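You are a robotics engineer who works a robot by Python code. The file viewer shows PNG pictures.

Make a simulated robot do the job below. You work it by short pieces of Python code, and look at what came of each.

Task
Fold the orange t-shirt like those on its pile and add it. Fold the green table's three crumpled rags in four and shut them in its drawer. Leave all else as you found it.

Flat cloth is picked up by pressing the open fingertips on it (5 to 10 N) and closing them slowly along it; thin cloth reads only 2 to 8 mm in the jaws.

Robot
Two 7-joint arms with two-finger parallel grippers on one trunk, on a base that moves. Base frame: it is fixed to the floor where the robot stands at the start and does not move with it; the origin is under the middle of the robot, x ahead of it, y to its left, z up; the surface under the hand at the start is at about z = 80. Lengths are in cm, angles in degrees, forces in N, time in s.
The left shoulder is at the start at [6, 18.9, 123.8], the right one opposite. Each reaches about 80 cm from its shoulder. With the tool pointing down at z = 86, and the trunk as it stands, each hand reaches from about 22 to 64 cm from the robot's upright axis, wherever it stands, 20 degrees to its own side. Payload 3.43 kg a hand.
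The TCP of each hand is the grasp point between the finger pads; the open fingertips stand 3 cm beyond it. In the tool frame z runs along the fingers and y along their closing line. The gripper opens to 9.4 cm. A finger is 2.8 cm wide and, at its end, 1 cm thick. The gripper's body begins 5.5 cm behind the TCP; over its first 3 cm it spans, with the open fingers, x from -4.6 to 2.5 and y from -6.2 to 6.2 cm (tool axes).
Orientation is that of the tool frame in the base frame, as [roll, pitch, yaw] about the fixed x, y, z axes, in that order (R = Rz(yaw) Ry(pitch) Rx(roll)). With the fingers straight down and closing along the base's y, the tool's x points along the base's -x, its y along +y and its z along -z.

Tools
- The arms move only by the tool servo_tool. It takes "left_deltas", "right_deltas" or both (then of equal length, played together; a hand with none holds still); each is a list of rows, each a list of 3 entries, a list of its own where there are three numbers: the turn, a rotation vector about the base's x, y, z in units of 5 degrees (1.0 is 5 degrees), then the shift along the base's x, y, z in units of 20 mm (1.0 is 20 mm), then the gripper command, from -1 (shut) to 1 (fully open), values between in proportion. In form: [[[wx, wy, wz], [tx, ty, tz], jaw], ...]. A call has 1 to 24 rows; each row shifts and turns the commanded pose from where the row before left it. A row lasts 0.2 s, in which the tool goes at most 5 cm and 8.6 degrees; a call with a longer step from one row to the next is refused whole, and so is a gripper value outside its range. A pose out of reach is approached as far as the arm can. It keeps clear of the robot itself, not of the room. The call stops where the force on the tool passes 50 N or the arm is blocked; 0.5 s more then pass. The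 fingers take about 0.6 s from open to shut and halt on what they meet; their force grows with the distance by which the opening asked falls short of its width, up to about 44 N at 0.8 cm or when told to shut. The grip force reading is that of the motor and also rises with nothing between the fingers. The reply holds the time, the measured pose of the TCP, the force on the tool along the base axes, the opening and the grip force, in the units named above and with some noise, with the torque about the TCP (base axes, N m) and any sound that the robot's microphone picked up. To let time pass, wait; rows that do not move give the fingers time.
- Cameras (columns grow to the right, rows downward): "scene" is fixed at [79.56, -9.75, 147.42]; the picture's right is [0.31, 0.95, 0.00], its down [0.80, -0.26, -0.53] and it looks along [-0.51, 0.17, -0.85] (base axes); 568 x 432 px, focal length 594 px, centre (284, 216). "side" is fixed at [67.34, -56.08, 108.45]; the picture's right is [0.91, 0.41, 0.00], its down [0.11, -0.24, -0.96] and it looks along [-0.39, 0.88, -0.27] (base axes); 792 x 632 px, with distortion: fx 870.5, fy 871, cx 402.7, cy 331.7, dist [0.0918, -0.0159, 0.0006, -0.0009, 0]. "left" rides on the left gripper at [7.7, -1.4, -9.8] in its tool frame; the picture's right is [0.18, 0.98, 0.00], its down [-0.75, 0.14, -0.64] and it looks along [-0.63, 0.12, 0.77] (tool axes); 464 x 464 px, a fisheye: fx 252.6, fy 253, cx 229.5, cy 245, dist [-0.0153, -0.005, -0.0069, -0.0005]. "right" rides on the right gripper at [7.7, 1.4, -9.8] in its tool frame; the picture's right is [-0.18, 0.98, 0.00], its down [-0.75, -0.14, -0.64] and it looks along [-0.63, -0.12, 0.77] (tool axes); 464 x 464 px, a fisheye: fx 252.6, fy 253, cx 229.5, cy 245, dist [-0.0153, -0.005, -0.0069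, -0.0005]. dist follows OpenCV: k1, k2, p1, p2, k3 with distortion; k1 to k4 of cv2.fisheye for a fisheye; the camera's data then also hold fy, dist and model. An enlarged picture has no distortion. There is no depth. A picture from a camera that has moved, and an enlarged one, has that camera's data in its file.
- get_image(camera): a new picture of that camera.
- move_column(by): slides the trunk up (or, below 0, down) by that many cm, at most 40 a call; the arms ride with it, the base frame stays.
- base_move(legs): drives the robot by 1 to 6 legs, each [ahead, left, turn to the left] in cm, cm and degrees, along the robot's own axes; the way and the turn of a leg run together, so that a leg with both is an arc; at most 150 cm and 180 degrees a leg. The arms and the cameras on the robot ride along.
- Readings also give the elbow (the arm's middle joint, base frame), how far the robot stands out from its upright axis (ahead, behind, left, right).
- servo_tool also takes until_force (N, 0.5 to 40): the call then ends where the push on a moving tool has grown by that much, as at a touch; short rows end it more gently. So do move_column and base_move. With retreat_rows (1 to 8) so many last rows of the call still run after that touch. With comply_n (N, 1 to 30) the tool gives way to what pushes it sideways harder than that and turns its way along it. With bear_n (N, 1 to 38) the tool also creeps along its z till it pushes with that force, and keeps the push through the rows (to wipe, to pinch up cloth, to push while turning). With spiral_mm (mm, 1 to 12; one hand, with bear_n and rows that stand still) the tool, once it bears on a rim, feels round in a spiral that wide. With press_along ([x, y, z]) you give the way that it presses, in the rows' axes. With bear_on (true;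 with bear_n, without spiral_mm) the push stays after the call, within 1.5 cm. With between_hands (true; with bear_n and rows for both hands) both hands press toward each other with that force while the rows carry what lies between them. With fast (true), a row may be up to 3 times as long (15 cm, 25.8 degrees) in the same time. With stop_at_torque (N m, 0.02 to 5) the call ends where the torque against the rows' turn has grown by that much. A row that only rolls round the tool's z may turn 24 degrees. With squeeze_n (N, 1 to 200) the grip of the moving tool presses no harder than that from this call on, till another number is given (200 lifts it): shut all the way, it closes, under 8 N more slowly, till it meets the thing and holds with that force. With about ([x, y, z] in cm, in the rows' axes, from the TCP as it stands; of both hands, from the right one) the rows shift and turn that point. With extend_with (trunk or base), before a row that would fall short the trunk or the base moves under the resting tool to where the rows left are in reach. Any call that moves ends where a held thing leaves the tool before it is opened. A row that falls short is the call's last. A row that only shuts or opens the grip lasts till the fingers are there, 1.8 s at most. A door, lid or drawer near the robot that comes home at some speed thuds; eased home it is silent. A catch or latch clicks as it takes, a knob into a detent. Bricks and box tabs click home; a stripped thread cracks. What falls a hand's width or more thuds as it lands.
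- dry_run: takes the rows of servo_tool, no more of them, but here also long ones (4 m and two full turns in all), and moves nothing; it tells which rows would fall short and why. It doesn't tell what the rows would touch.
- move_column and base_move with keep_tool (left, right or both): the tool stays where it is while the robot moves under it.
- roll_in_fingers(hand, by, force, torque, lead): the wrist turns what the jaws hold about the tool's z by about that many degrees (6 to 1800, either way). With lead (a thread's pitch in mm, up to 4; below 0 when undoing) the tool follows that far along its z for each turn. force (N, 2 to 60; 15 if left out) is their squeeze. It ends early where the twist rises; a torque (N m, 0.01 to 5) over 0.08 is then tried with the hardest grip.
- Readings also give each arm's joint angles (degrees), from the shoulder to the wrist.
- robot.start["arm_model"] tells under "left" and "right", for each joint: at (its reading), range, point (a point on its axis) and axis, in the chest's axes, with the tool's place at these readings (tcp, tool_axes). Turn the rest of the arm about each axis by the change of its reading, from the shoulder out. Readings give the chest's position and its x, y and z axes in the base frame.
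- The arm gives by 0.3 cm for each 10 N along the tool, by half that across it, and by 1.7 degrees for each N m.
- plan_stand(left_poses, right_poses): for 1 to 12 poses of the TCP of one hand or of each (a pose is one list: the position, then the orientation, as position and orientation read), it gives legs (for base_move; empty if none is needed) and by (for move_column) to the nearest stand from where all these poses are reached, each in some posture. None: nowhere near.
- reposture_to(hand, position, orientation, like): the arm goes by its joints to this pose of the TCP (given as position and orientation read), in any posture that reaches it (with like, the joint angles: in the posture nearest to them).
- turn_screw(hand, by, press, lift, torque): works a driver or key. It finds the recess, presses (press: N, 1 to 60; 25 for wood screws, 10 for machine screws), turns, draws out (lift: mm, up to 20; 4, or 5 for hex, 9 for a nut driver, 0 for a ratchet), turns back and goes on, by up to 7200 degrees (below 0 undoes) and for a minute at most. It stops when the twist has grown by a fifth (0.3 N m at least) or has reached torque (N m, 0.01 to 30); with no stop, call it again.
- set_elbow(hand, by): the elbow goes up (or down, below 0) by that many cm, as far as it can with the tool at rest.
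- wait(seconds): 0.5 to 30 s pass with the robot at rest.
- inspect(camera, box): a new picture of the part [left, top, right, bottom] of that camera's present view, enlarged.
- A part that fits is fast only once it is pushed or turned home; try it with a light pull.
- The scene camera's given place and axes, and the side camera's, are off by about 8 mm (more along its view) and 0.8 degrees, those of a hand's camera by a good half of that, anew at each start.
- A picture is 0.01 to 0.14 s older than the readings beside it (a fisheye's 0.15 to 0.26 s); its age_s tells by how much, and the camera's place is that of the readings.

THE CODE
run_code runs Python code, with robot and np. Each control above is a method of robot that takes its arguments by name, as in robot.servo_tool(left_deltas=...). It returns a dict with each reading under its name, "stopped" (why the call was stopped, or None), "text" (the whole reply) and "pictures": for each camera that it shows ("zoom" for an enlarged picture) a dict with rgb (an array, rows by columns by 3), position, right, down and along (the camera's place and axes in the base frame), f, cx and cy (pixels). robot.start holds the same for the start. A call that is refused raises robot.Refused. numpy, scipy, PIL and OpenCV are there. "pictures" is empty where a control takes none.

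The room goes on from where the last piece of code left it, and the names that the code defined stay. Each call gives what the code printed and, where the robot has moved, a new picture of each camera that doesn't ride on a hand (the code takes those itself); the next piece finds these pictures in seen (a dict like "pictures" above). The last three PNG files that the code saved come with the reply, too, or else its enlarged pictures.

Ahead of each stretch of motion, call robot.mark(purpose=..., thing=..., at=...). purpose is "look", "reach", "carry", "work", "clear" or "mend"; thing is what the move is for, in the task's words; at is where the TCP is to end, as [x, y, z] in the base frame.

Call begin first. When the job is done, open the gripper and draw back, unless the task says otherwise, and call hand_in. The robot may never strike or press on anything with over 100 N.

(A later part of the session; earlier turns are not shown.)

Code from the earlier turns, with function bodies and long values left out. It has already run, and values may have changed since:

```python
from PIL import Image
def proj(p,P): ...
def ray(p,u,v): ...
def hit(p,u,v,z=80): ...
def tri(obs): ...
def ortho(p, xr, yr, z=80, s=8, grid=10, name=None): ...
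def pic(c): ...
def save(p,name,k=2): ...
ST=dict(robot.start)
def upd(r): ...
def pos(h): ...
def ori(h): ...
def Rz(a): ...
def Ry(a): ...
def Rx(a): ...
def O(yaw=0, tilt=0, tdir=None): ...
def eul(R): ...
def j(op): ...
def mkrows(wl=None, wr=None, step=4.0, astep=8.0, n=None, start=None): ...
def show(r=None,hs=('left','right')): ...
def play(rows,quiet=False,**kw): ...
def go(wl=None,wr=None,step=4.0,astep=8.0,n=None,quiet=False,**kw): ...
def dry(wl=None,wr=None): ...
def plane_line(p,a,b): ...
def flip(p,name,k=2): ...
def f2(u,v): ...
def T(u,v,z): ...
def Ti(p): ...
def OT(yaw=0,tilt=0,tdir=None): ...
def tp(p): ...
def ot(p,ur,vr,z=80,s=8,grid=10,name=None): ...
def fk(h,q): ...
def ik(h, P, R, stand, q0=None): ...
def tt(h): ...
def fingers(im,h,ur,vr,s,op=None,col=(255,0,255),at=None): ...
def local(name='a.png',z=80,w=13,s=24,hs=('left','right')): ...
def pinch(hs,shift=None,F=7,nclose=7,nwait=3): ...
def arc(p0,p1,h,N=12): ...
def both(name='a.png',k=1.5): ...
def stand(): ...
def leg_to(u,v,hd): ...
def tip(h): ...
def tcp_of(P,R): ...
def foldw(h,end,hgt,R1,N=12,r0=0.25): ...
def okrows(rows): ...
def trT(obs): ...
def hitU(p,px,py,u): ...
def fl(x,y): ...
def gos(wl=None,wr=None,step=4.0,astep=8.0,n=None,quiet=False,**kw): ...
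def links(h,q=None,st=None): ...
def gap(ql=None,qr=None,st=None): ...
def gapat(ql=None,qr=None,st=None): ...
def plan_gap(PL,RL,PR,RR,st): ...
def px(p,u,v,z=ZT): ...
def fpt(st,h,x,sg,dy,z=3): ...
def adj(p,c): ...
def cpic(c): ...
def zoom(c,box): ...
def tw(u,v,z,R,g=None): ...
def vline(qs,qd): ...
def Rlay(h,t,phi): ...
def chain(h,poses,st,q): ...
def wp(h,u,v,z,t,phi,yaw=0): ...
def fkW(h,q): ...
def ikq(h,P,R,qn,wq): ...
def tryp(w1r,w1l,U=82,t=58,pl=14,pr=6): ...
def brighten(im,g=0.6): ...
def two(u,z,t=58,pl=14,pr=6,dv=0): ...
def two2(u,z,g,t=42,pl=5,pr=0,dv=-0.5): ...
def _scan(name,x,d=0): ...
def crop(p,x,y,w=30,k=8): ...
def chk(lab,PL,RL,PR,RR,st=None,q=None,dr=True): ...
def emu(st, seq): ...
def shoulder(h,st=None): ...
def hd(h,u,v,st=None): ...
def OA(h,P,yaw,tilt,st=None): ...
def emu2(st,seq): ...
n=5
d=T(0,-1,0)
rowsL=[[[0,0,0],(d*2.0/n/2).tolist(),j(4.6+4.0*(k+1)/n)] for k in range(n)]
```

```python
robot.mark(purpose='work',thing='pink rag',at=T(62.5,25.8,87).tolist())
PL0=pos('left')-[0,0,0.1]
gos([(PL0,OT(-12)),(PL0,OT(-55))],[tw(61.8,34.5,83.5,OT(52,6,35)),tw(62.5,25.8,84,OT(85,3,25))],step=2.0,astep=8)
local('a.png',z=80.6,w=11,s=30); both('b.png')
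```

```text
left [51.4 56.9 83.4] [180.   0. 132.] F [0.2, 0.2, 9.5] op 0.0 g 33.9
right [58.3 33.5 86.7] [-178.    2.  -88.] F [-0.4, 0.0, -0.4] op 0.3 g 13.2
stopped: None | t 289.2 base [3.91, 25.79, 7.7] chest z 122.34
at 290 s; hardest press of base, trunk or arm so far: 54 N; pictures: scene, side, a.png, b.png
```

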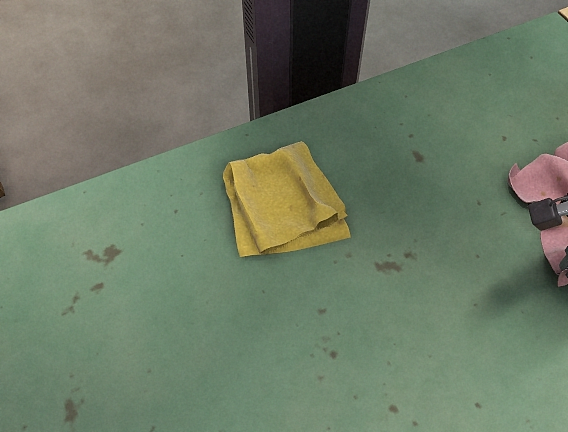

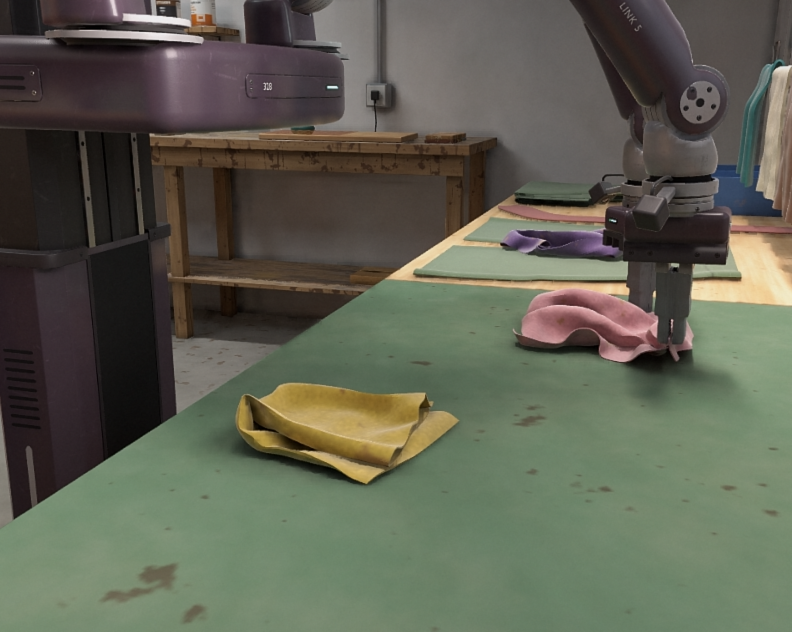

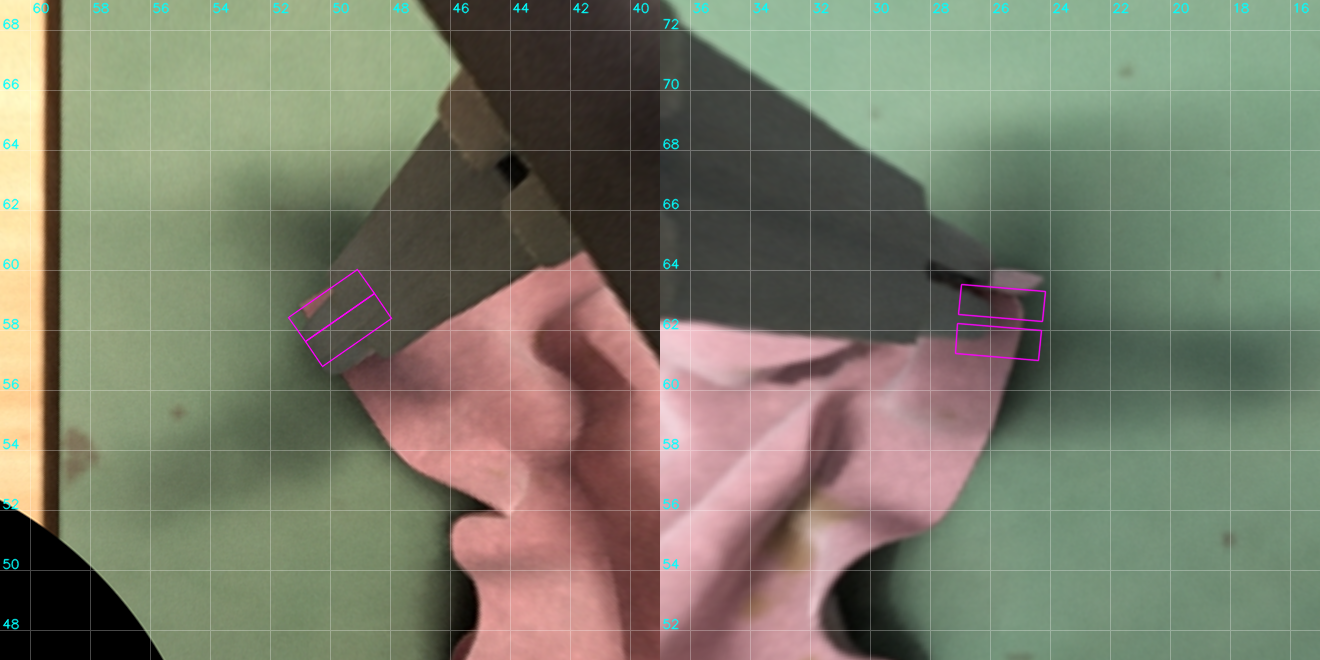

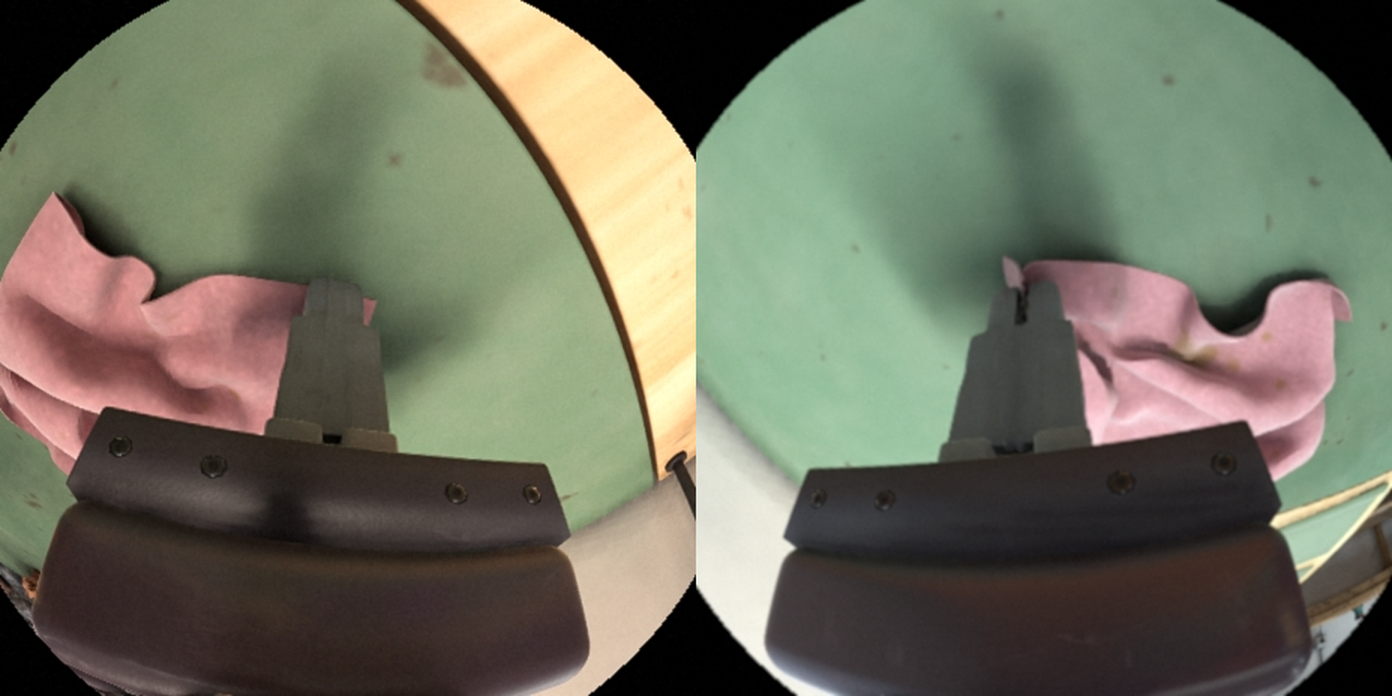

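```python
robot.mark(purpose='reach',thing='pink rag',at=T(57.3,48.1,83.4).tolist())
gos([tw(58.2,49.5,82.3,OT(-56),j(1.5)),tw(57.3,48.1,82.5,OT(-58),j(4.6)),tw(57.3,48.1,80.5,OT(-58))],None,step=2.2,n=[1,2,2],quiet=True)
local('a.png',z=80.6,w=9,s=36,hs=('left',))
```

```text
at 291 s; hardest press of base, trunk or arm so far: 54 N; pictures: scene, side, a.png
```

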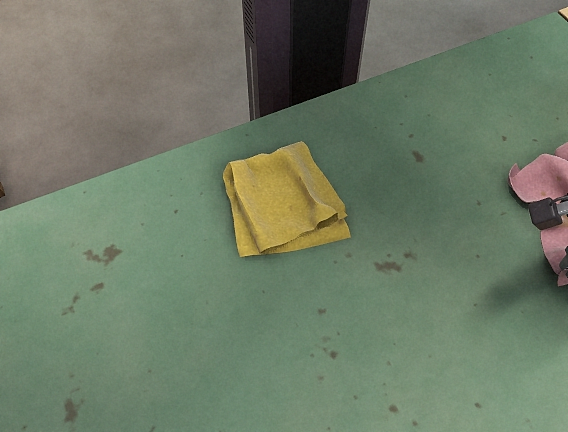

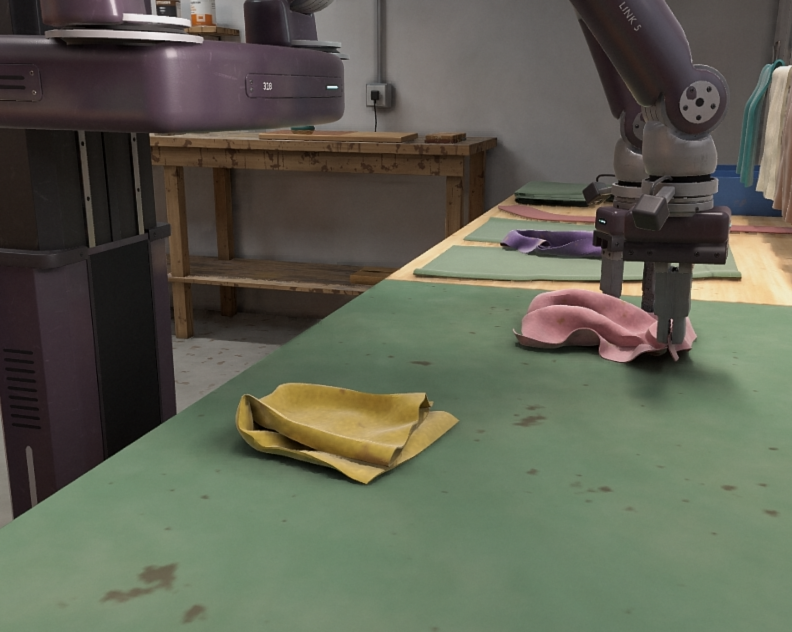

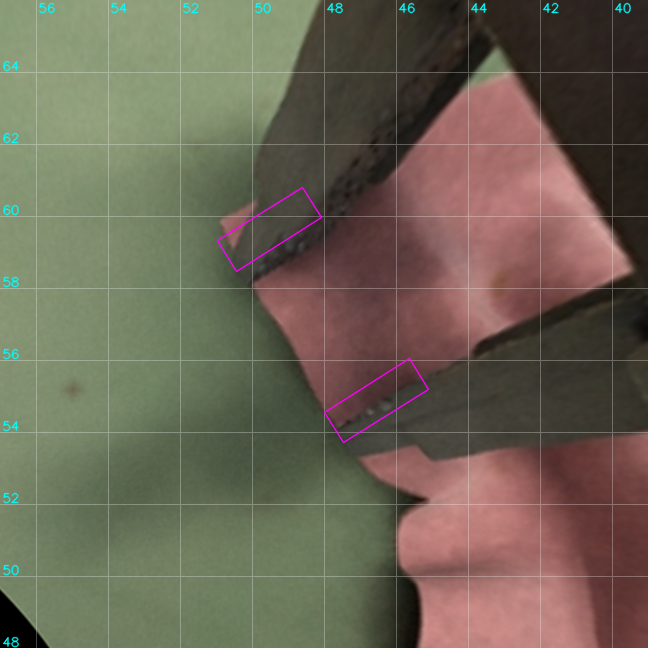

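```python
r=pinch(['left'],F=7,nclose=6,nwait=2)
assert ST['left_opening']>0.12
robot.mark(purpose='work',thing='pink rag',at=T(56,41,112).tolist())
gos([tw(57.3,47.8,85,OT(-62)),tw(57,45,97,OT(-80)),tw(56,41,109.3,OT(-90))],[tw(62,25.5,86,OT(86,2,25)),tw(59,21.7,97,OT(90)),tw(56,17.2,109.3,OT(90))],step=3.5)
both('b.png'); save(zoom('side',[450,30,750,400]),'c.png',1.2)
```

```text
left [50.5 55.1 83.4] [-180.   -0.  129.] F [-1.2, -0.7, 7.3] op 0.22 g 33.8
stopped: None | t 294.4 base [3.91, 25.78, 7.7] chest z 122.34
left [ 50.   48.  112.1] [-179.    0.   98.] F [-0.9, -0.1, -0.4] op 0.22 g 33.8
right [ 53.2  24.3 112.3] [-180.   -0.  -82.] F [-0.6, 0.3, -0.2] op 0.3 g 13.2
stopped: None | t 297.5 base [3.91, 25.79, 7.7] chest z 122.34
at 298 s; hardest press of base, trunk or arm so far: 54 N; pictures: scene, side, b.png, c.png
```

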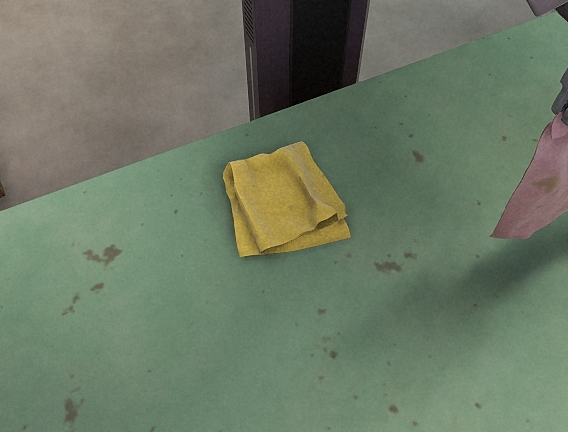

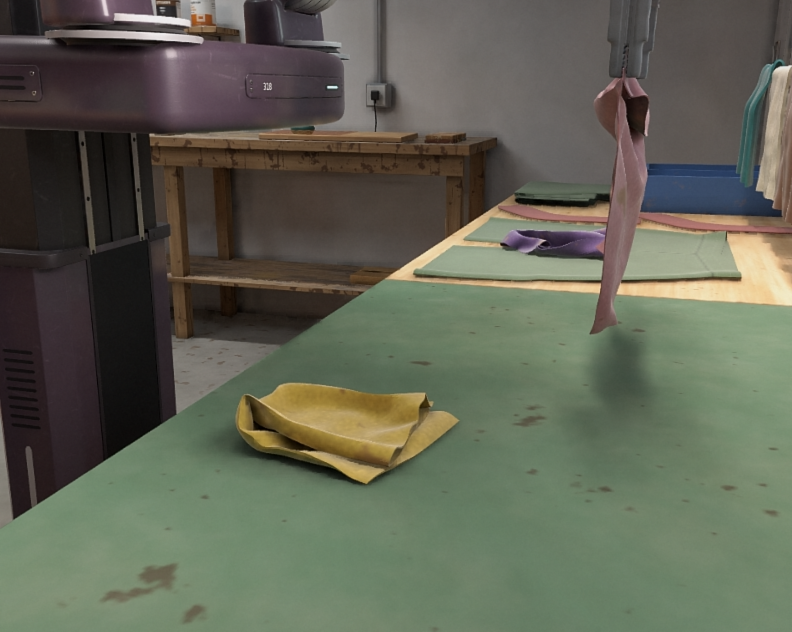

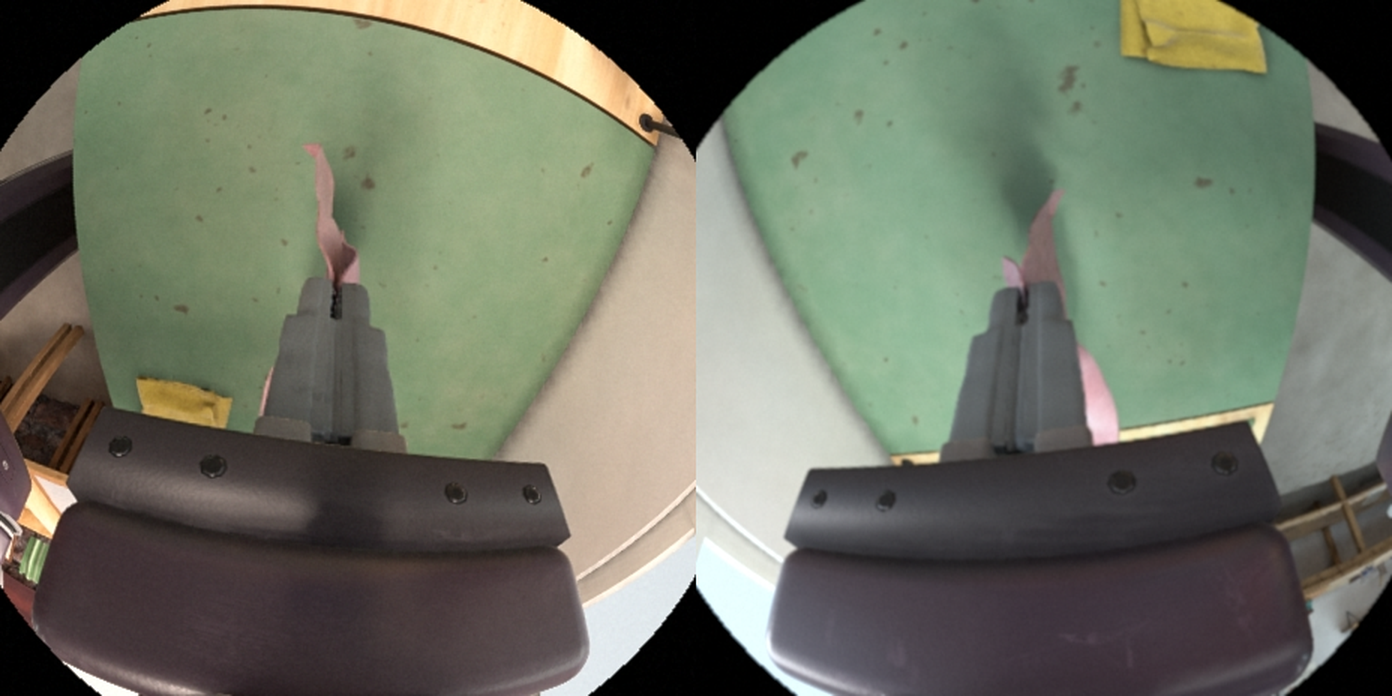

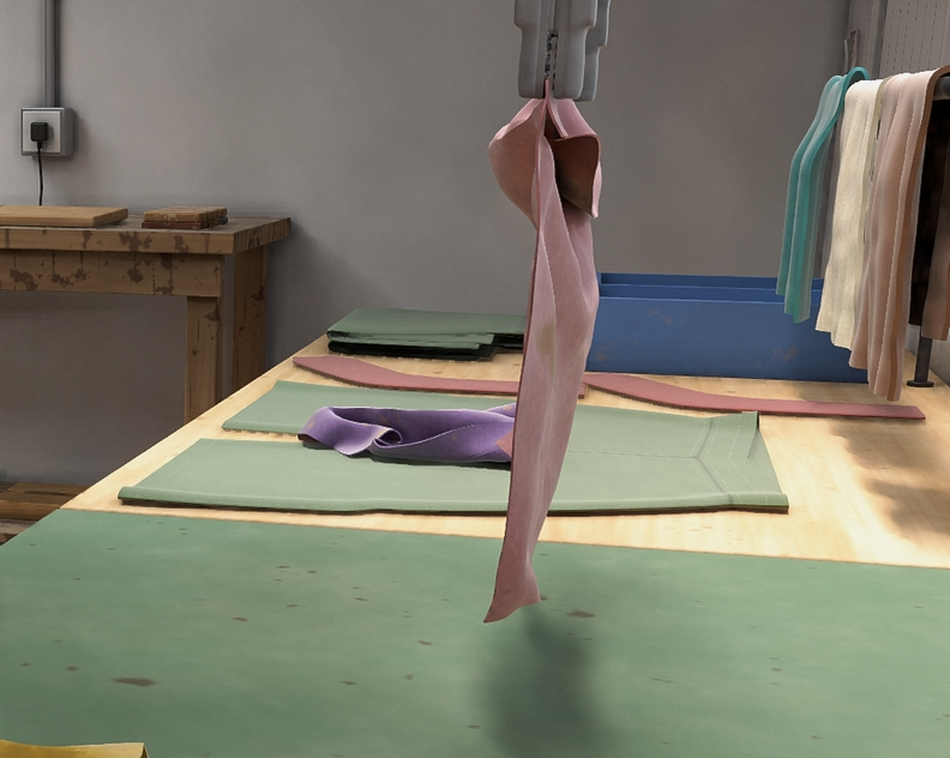

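```python
print(trT([(cpic('scene'),490,237),(cpic('side'),589,333)]))
gos([tw(57.5,41.2,107.5,OT(-103))],[tw(57.5,15.9,107.5,OT(103))],step=1.5)
both('b.png'); save(zoom('side',[450,30,750,400]),'c.png',1.2)
```

```text
(array([54.6, 18. , 85.3]), array([0.09, 0.09]))
left [ 51.8  48.3 110.4] [180.   0.  84.] F [-0.9, -0.1, -0.2] op 0.22 g 34.8
right [ 55.1  23.3 110.5] [-180.    0.  -70.] F [-0.6, 0.3, -0.4] op 0.3 g 14.0
stopped: None | t 300.2 base [3.91, 25.79, 7.7] chest z 122.34
at 301 s; hardest press of base, trunk or arm so far: 54 N; pictures: scene, side, b.png, c.png
```

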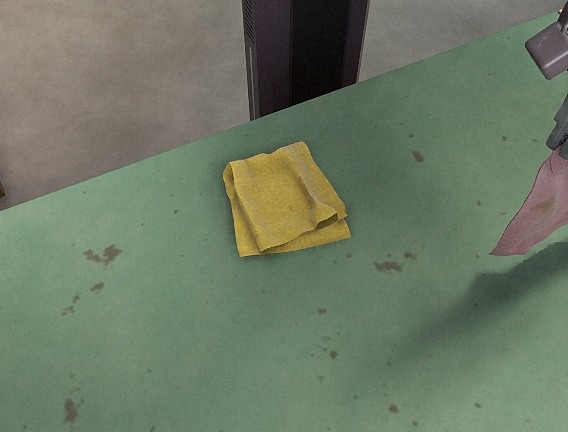

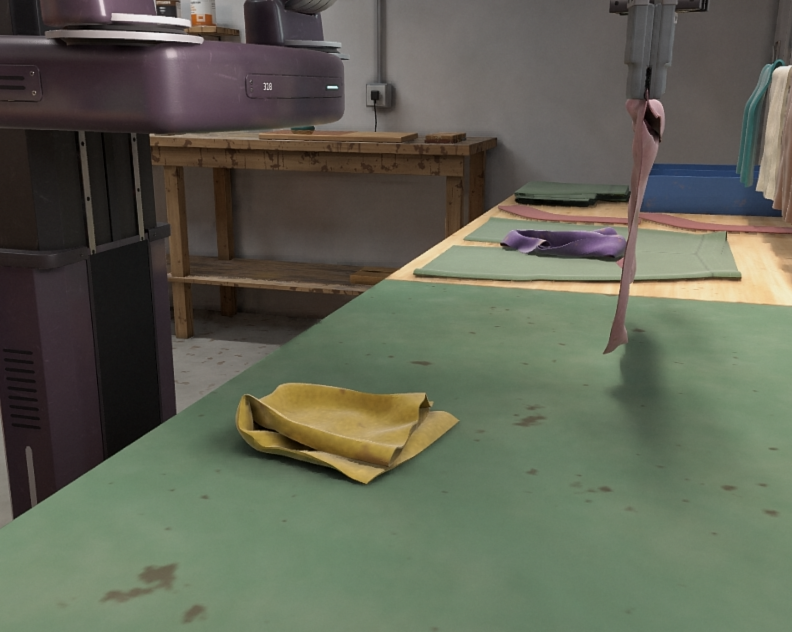

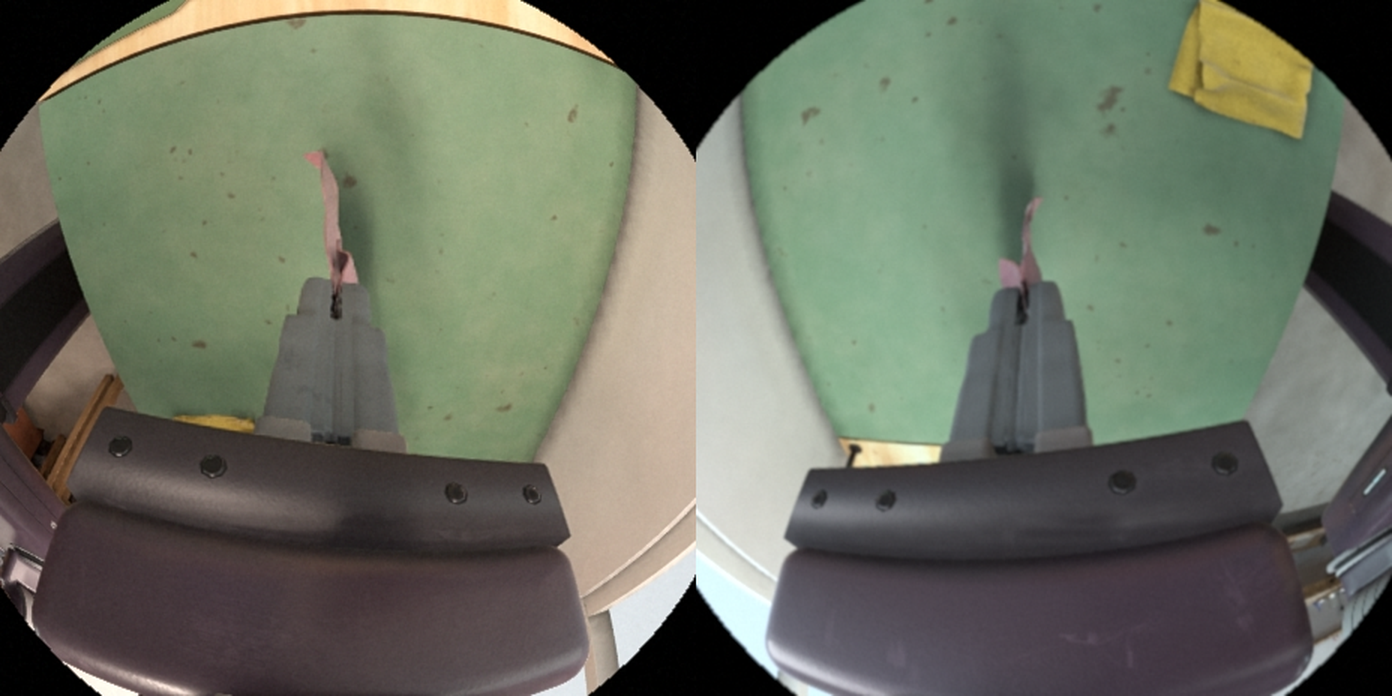

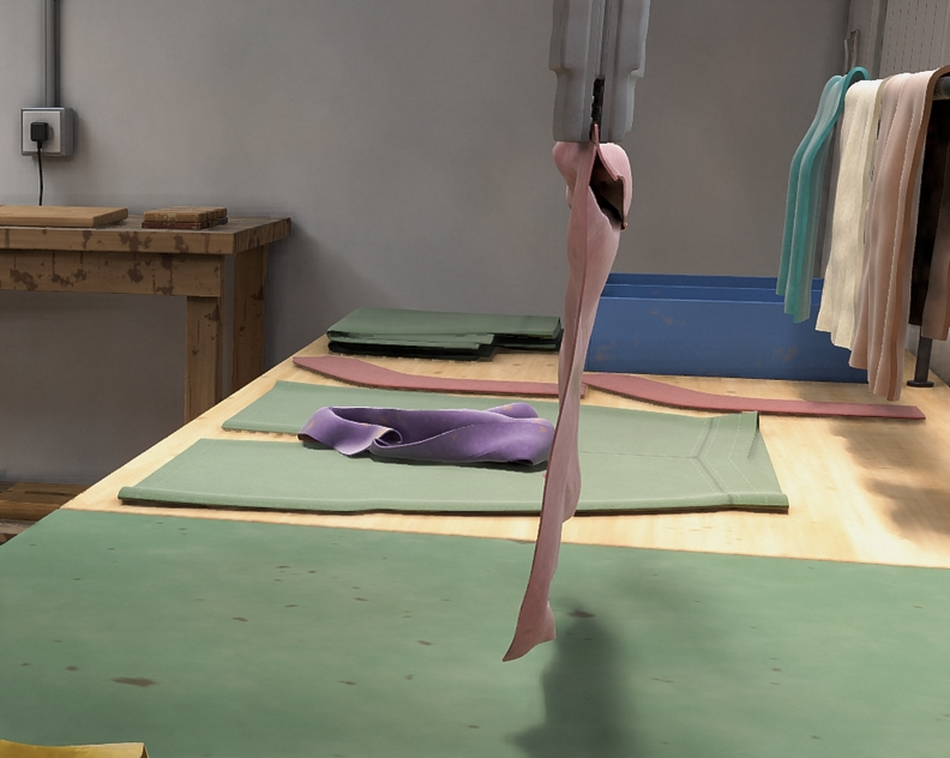

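```python
robot.mark(purpose='work',thing='pink rag',at=T(35,41.3,93.5).tolist())
path=[(57.8,105),(55,103),(50,100.5),(42.5,95.7),(35,90.5)]
gos([tw(u,41.4,z,OT(-103+13*k/4)) for k,(u,z) in enumerate(path)],[tw(u,15.6,z,OT(103-13*k/4)) for k,(u,z) in enumerate(path)],step=3.0)
pl,pr=both('b.png'); save(zoom('side',[300,190,650,430]),'c.png',1.2)
Image.fromarray(np.hstack([ot(p,(28,60),(8,52),z=80.4,s=16,grid=2) for p in (pl,cpic('scene'))])).save('a.png')
```

```text
left [29.3 45.6 93.4] [-180.   -0.   97.] F [-1.0, -1.3, -0.3] op 0.22 g 34.1
right [32.6 20.  93.4] [180.   0. -82.] F [-0.8, 1.1, 0.0] op 0.3 g 13.2
stopped: None | t 304.2 base [3.91, 25.78, 7.7] chest z 121.95
at 304 s; hardest press of base, trunk or arm so far: 54 N; pictures: scene, side, b.png, c.png, a.png
```

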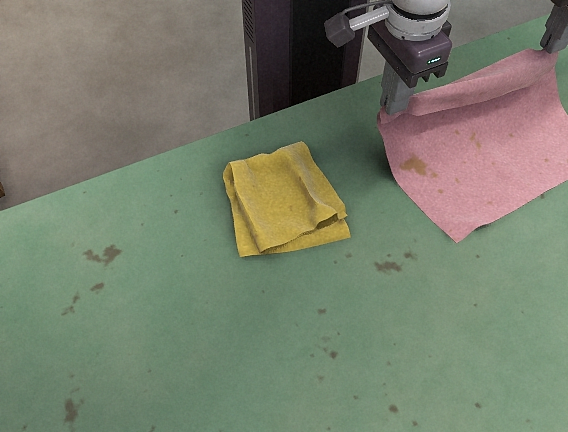

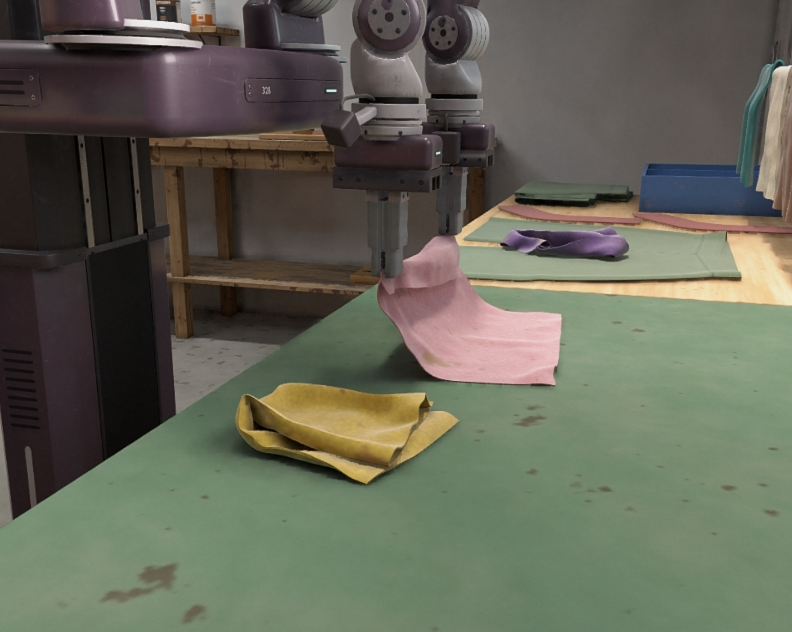

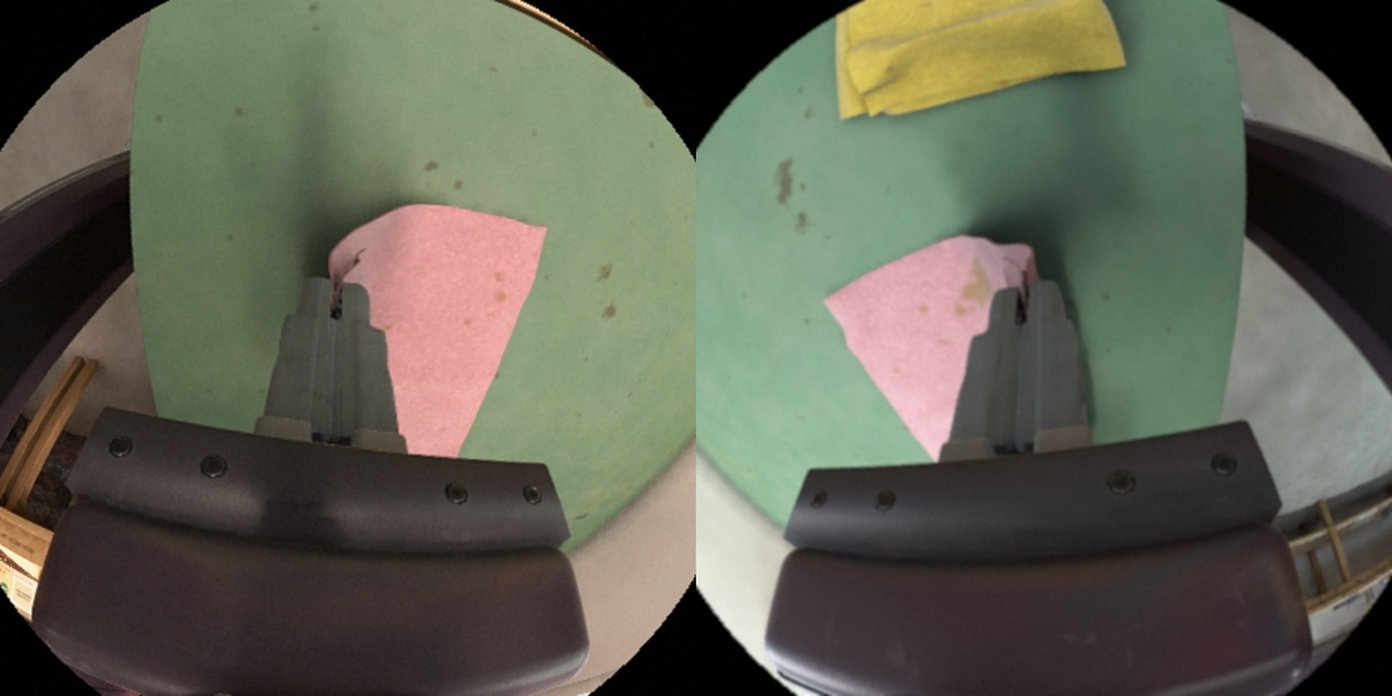

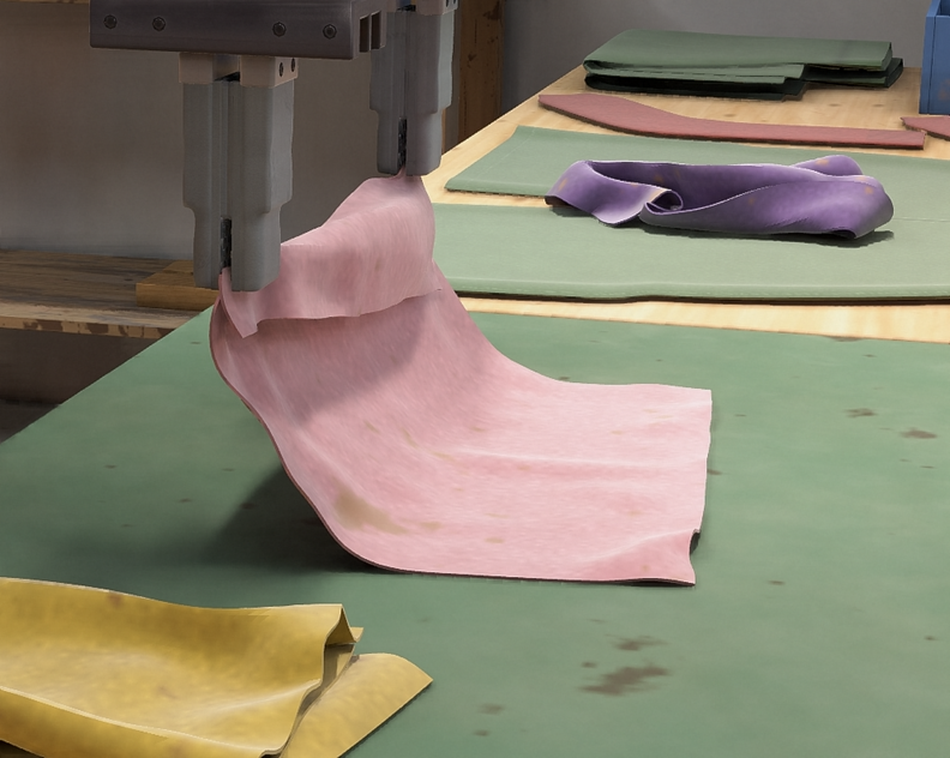

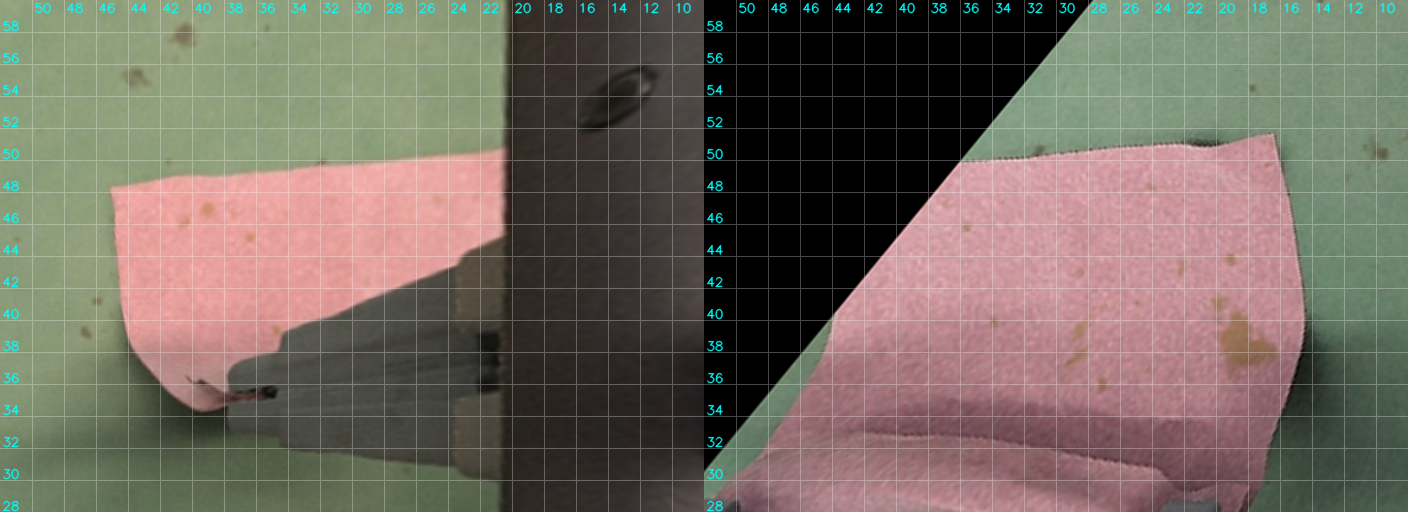

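```python
save(zoom('side',[360,215,490,320]),'c.png',1.2); save(zoom('scene',[360,20,568,150]),'a.png',2)
def foldpath(tl,N=4,eL=(42.5,42.3,86),eR=(45.5,16.6,85.5)):
    wl=[];wr=[]; sL=Ti(tip('left')); sR=Ti(tip('right'))
    for k in range(1,N+1):
        s=k/N; t=tl*np.clip((s-0.2)/0.8,0,1); b=np.array([0,0,1.6*np.sin(np.pi*s)])
        PL=sL+(np.array(eL)-sL)*s+b; PR=sR+(np.array(eR)-sR)*s+b
        wl.append(tw(*PL,OA('left',PL,-90+6*s,t))); wr.append(tw(*PR,OA('right',PR,90+6*s,t)))
    return wl,wr
for tl in (55,45,35): print(tl,okrows(mkrows(*foldpath(tl))))
print(ST['left_joint angles'],ST['right_joint angles'])
```

```text
left hand would fall short: row 7, 8, 9, 10 (row 7: the arm would meet the robot's body; short by 0.7 cm and 5.0 degrees; the last pose is in reach with the trunk moved by 5.0 cm; with extend_with the robot looks for a place from which the rows are in reach)
55 False
left hand would fall short: row 6, 7 (row 6: the arm would meet the robot's body; short by 0.4 cm and 2.0 degrees; the last pose is in reach with the trunk moved by 5.0 cm; with extend_with the robot looks for a place from which the rows are in reach)
45 False
35 True
[-7.1, 5.3, 61.0, 112.2, -4.0, 1.3, -79.1] [-23.5, 13.8, 50.9, 114.8, 6.8, 0.5, -73.5]
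at 304 s; hardest press of base, trunk or arm so far: 54 N; pictures: scene, side, c.png, a.png
```

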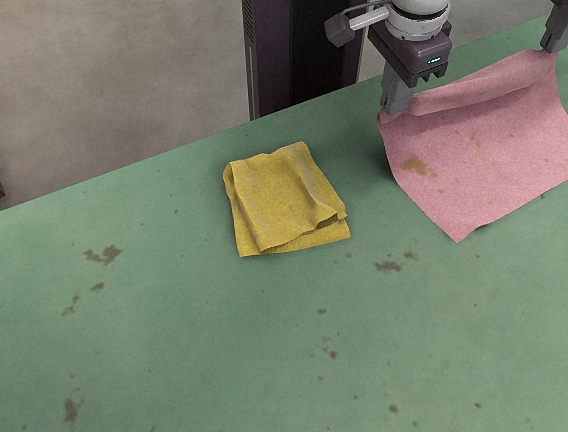

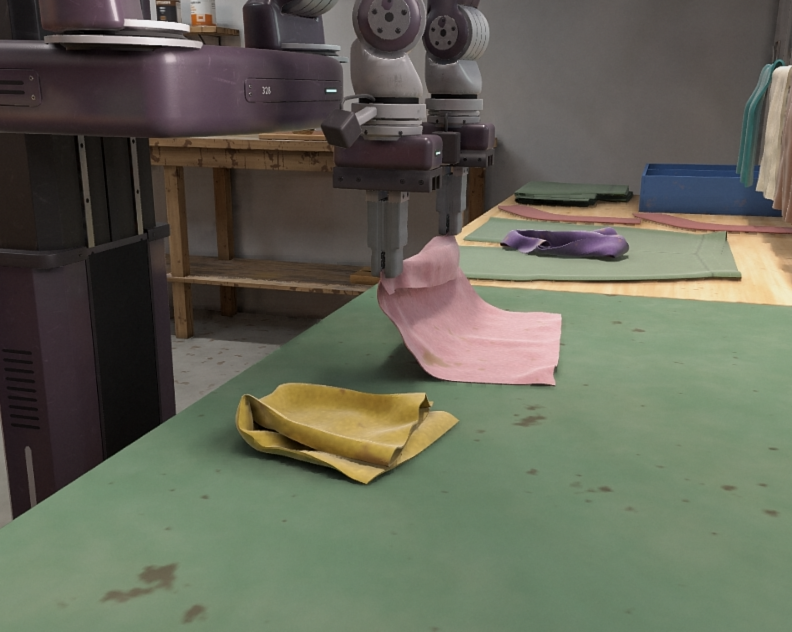

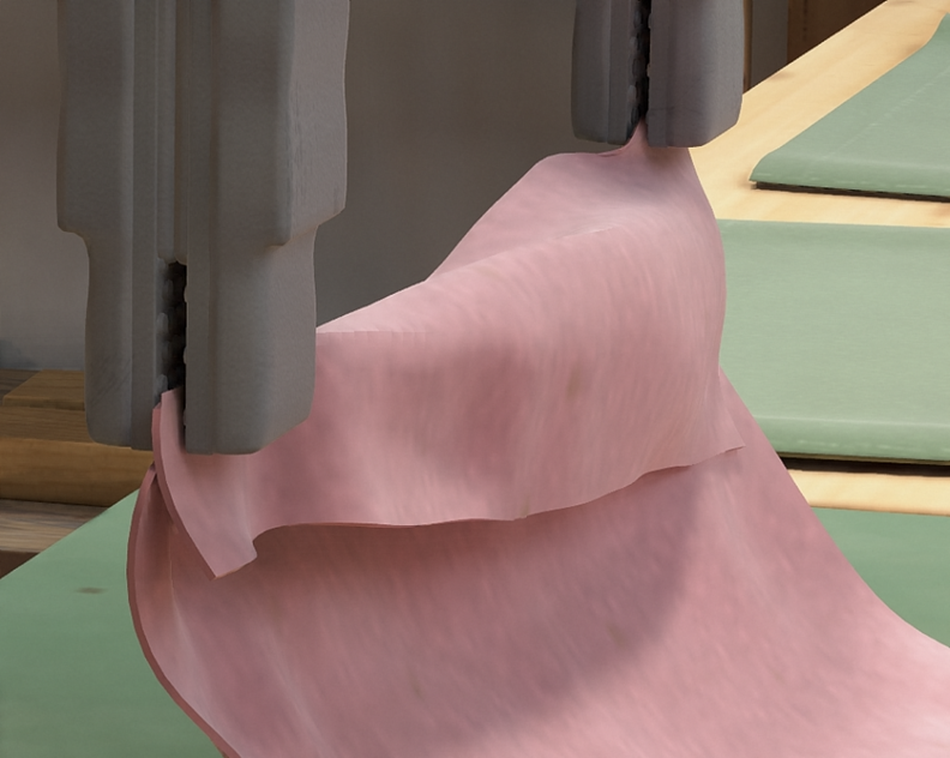

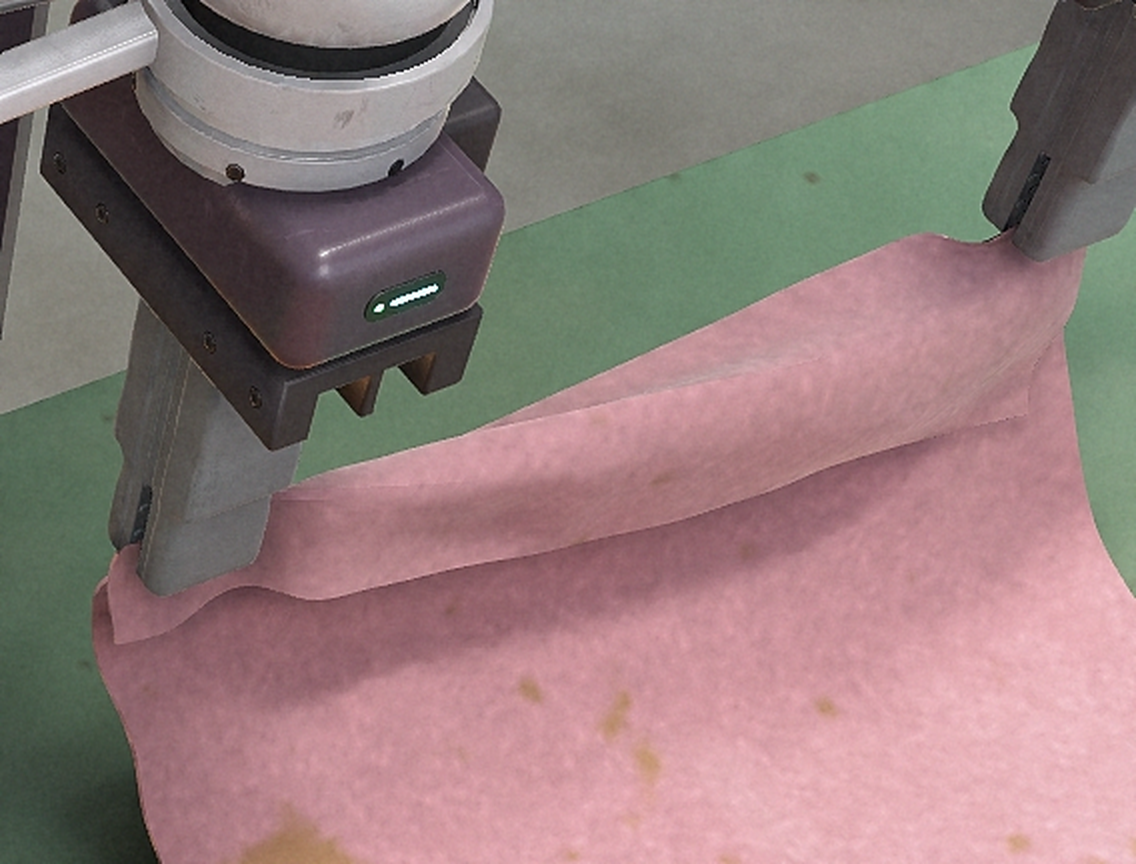

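```python
robot.mark(purpose='work',thing='pink rag',at=T(41,42,88).tolist())
r=upd(robot.move_column(by=8,keep_tool='both')); show(r)
wl,wr=foldpath(55,N=5,eL=(42.0,42.3,86.5),eR=(44.5,16.6,86.3))
gos(wl,wr,step=2.5)
pl,pr=both('b.png'); save(zoom('side',[380,230,620,410]),'c.png',1.2); save(zoom('scene',[360,50,568,260]),'a.png',2)
print(ST['left_joint angles'],ST['right_joint angles'])
```

```text
left [29.3 45.6 93.4] [-180.   -0.   97.] F [-0.5, -1.0, -0.3] op 0.22 g 34.5
right [32.6 20.1 93.4] [180.   0. -82.] F [-0.7, 1.0, -0.3] op 0.3 g 13.9
stopped: None | t 306.6 base [3.91, 25.79, 7.7] chest z 122.17
left hand would fall short: row 6, 7, 8, 9 (row 6: the arm would meet the robot's body; short by 0.4 cm and 3.0 degrees; the last pose is in reach with the trunk moved by 5.0 cm; with extend_with the robot looks for a place from which the rows are in reach)
right hand would fall short: row 8, 9 (row 8: the arm would meet the robot's body; short by 0.8 cm and 4.0 degrees; another posture of the arm reaches the last pose; with extend_with the robot looks for a place from which the rows are in reach)
Traceback (most recent call last):
  File "code134", line 4, in <module>
    gos(wl,wr,step=2.5)
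    ~~~^^^^^^^^^^^^^^^^
  File "code42", line 5, in gos
    if not okrows(rows): raise RuntimeError('out of reach; not moved')
                         ^^^^^^^^^^^^^^^^^^^^^^^^^^^^^^^^^^^^^^^^^^^^^
RuntimeError: out of reach; not moved
at 307 s; hardest press of base, trunk or arm so far: 54 N; pictures: scene, side
```

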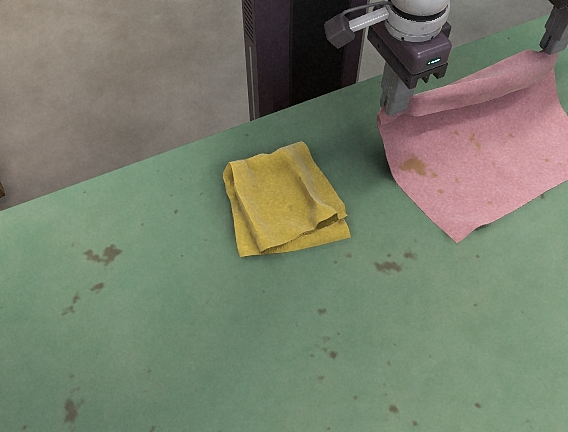

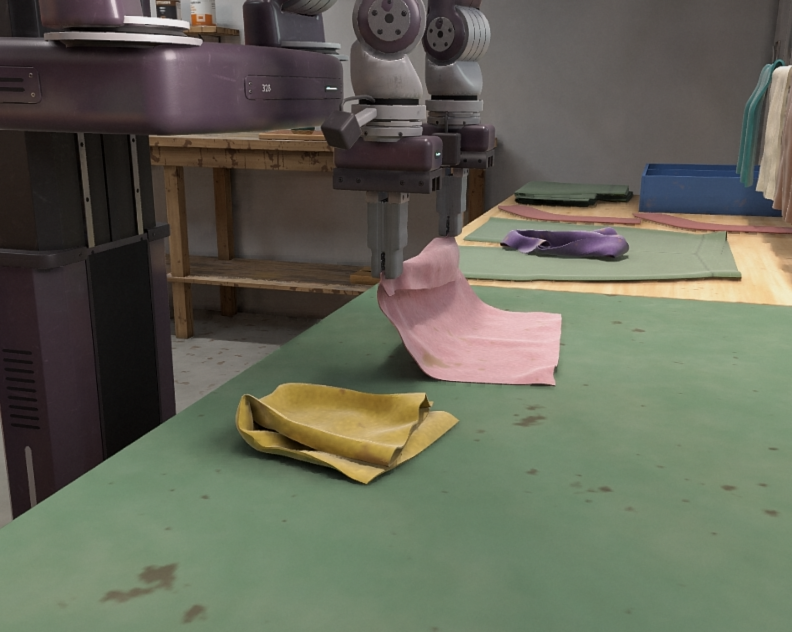

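```python
print(r['text'][:600]); print(r['text'][-700:])
for tl,eL,eR in ((45,(43,42.3,86),(45.5,16.6,85.8)),(40,(43,42.3,86),(45.5,16.6,85.8)),(45,(44.5,42.3,85.5),(47,16.6,85.3))):
    print(tl,eL,okrows(mkrows(*foldpath(tl,5,eL,eR))))
```

```text
time: 306.6
left_position: [29.27, 45.63, 93.4]
left_orientation: [-179.9, -0.2, 97.4]
left_ft_force: [-0.5, -1.0, -0.3]
left_torque: [-0.05, -0.1, -0.03]
left_opening: 0.22
left_grasp_force: 34.5
left_joint angles: [-7.3, 5.7, 61.6, 111.5, -10.2, 1.4, -72.6]
left_elbow: [25.2, 45.5, 140.89]
right_position: [32.6, 20.06, 93.43]
right_orientation: [179.9, 0.1, -82.3]
right_ft_force: [-0.7, 1.0, -0.3]
right_torque: [0.07, -0.06, 0.0]
right_opening: 0.3
right_grasp_force: 13.9
right_joint angles: [-23.5, 12.9, 53.2, 113.1, 6.8, 0.9, -73.5]
right_elbow: [29.2, 18.0, 141.01]
right hand out of reach
.6]
left_elbow: [25.2, 45.5, 140.89]
right_position: [32.6, 20.06, 93.43]
right_orientation: [179.9, 0.1, -82.3]
right_ft_force: [-0.7, 1.0, -0.3]
right_torque: [0.07, -0.06, 0.0]
right_opening: 0.3
right_grasp_force: 13.9
right_joint angles: [-23.5, 12.9, 53.2, 113.1, 6.8, 0.9, -73.5]
right_elbow: [29.2, 18.0, 141.01]
right hand out of reach, approached as far as the arm can: row 1
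trunk travel left (down, up): [-79.4, 19.6]
robot x, y, heading: [3.91, 25.79, 7.7]
stands out: [33.0, 26.0, 27.0, 28.0]
chest position: [4.24, 25.99, 122.17]
chest axes: [[0.9914, 0.1305, -0.0008], [-0.1305, 0.9914, -0.0003], [0.0008, 0.0004, 1.0]]
hardest press of base, trunk or arm so far: 54 N
stops so far: 3
left hand would fall short: row 9 (row 9: the arm would meet the robot's body; short by 1.2 cm and 6.0 degrees; the last pose is in reach with the trunk moved by 5.0 cm; with extend_with the robot looks for a place from which the rows are in reach)
45 (43, 42.3, 86) False
40 (43, 42.3, 86) True
45 (44.5, 42.3, 85.5) True
at 307 s; hardest press of base, trunk or arm so far: 54 N; pictures: scene, side
```

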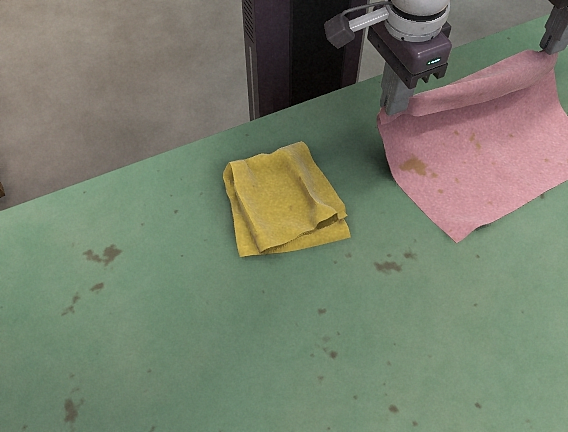

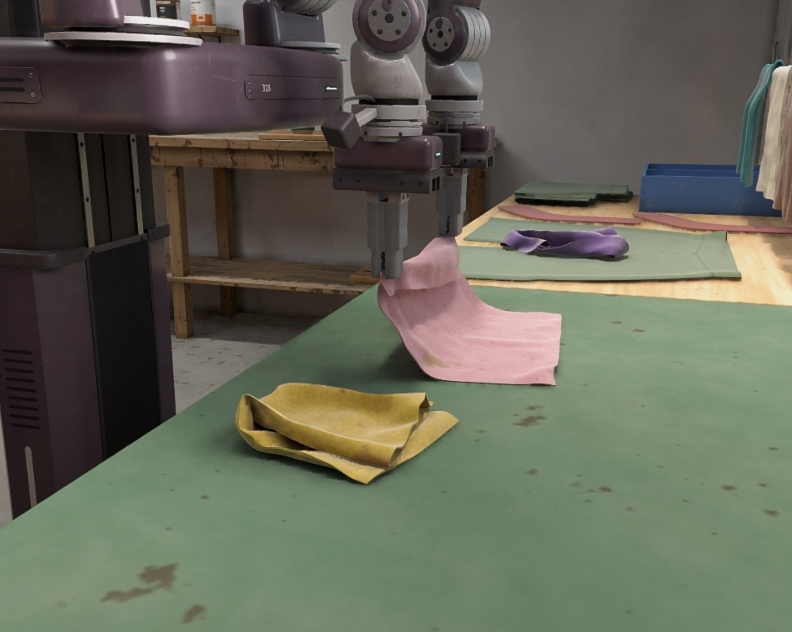

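```python
wl,wr=foldpath(40,5,(43,42.3,86.2),(45.5,16.6,85.8))
gos(wl,wr,step=2.5)
pl,pr=both('b.png'); save(zoom('side',[380,230,620,410]),'c.png',1.2); save(zoom('scene',[360,50,568,260]),'a.png',2)
print(ST['left_joint angles'],ST['right_joint angles'])
```

```text
left [35.1 47.4 88.6] [141.   6. 101.] F [-1.7, -0.6, -0.2] op 0.22 g 33.7
right [41.2 21.6 88.1] [-141.    7.  -74.] F [-0.4, 0.3, 0.5] op 0.26 g 13.4
stopped: None | t 309.0 base [3.91, 25.79, 7.7] chest z 122.0
[-3.6, 7.6, 92.6, 92.8, 0.2, -52.7, -80.9] [-18.2, 30.0, 66.1, 101.6, 0.5, -57.8, -78.2]
at 310 s; hardest press of base, trunk or arm so far: 54 N; pictures: scene, side, b.png, c.png, a.png
```

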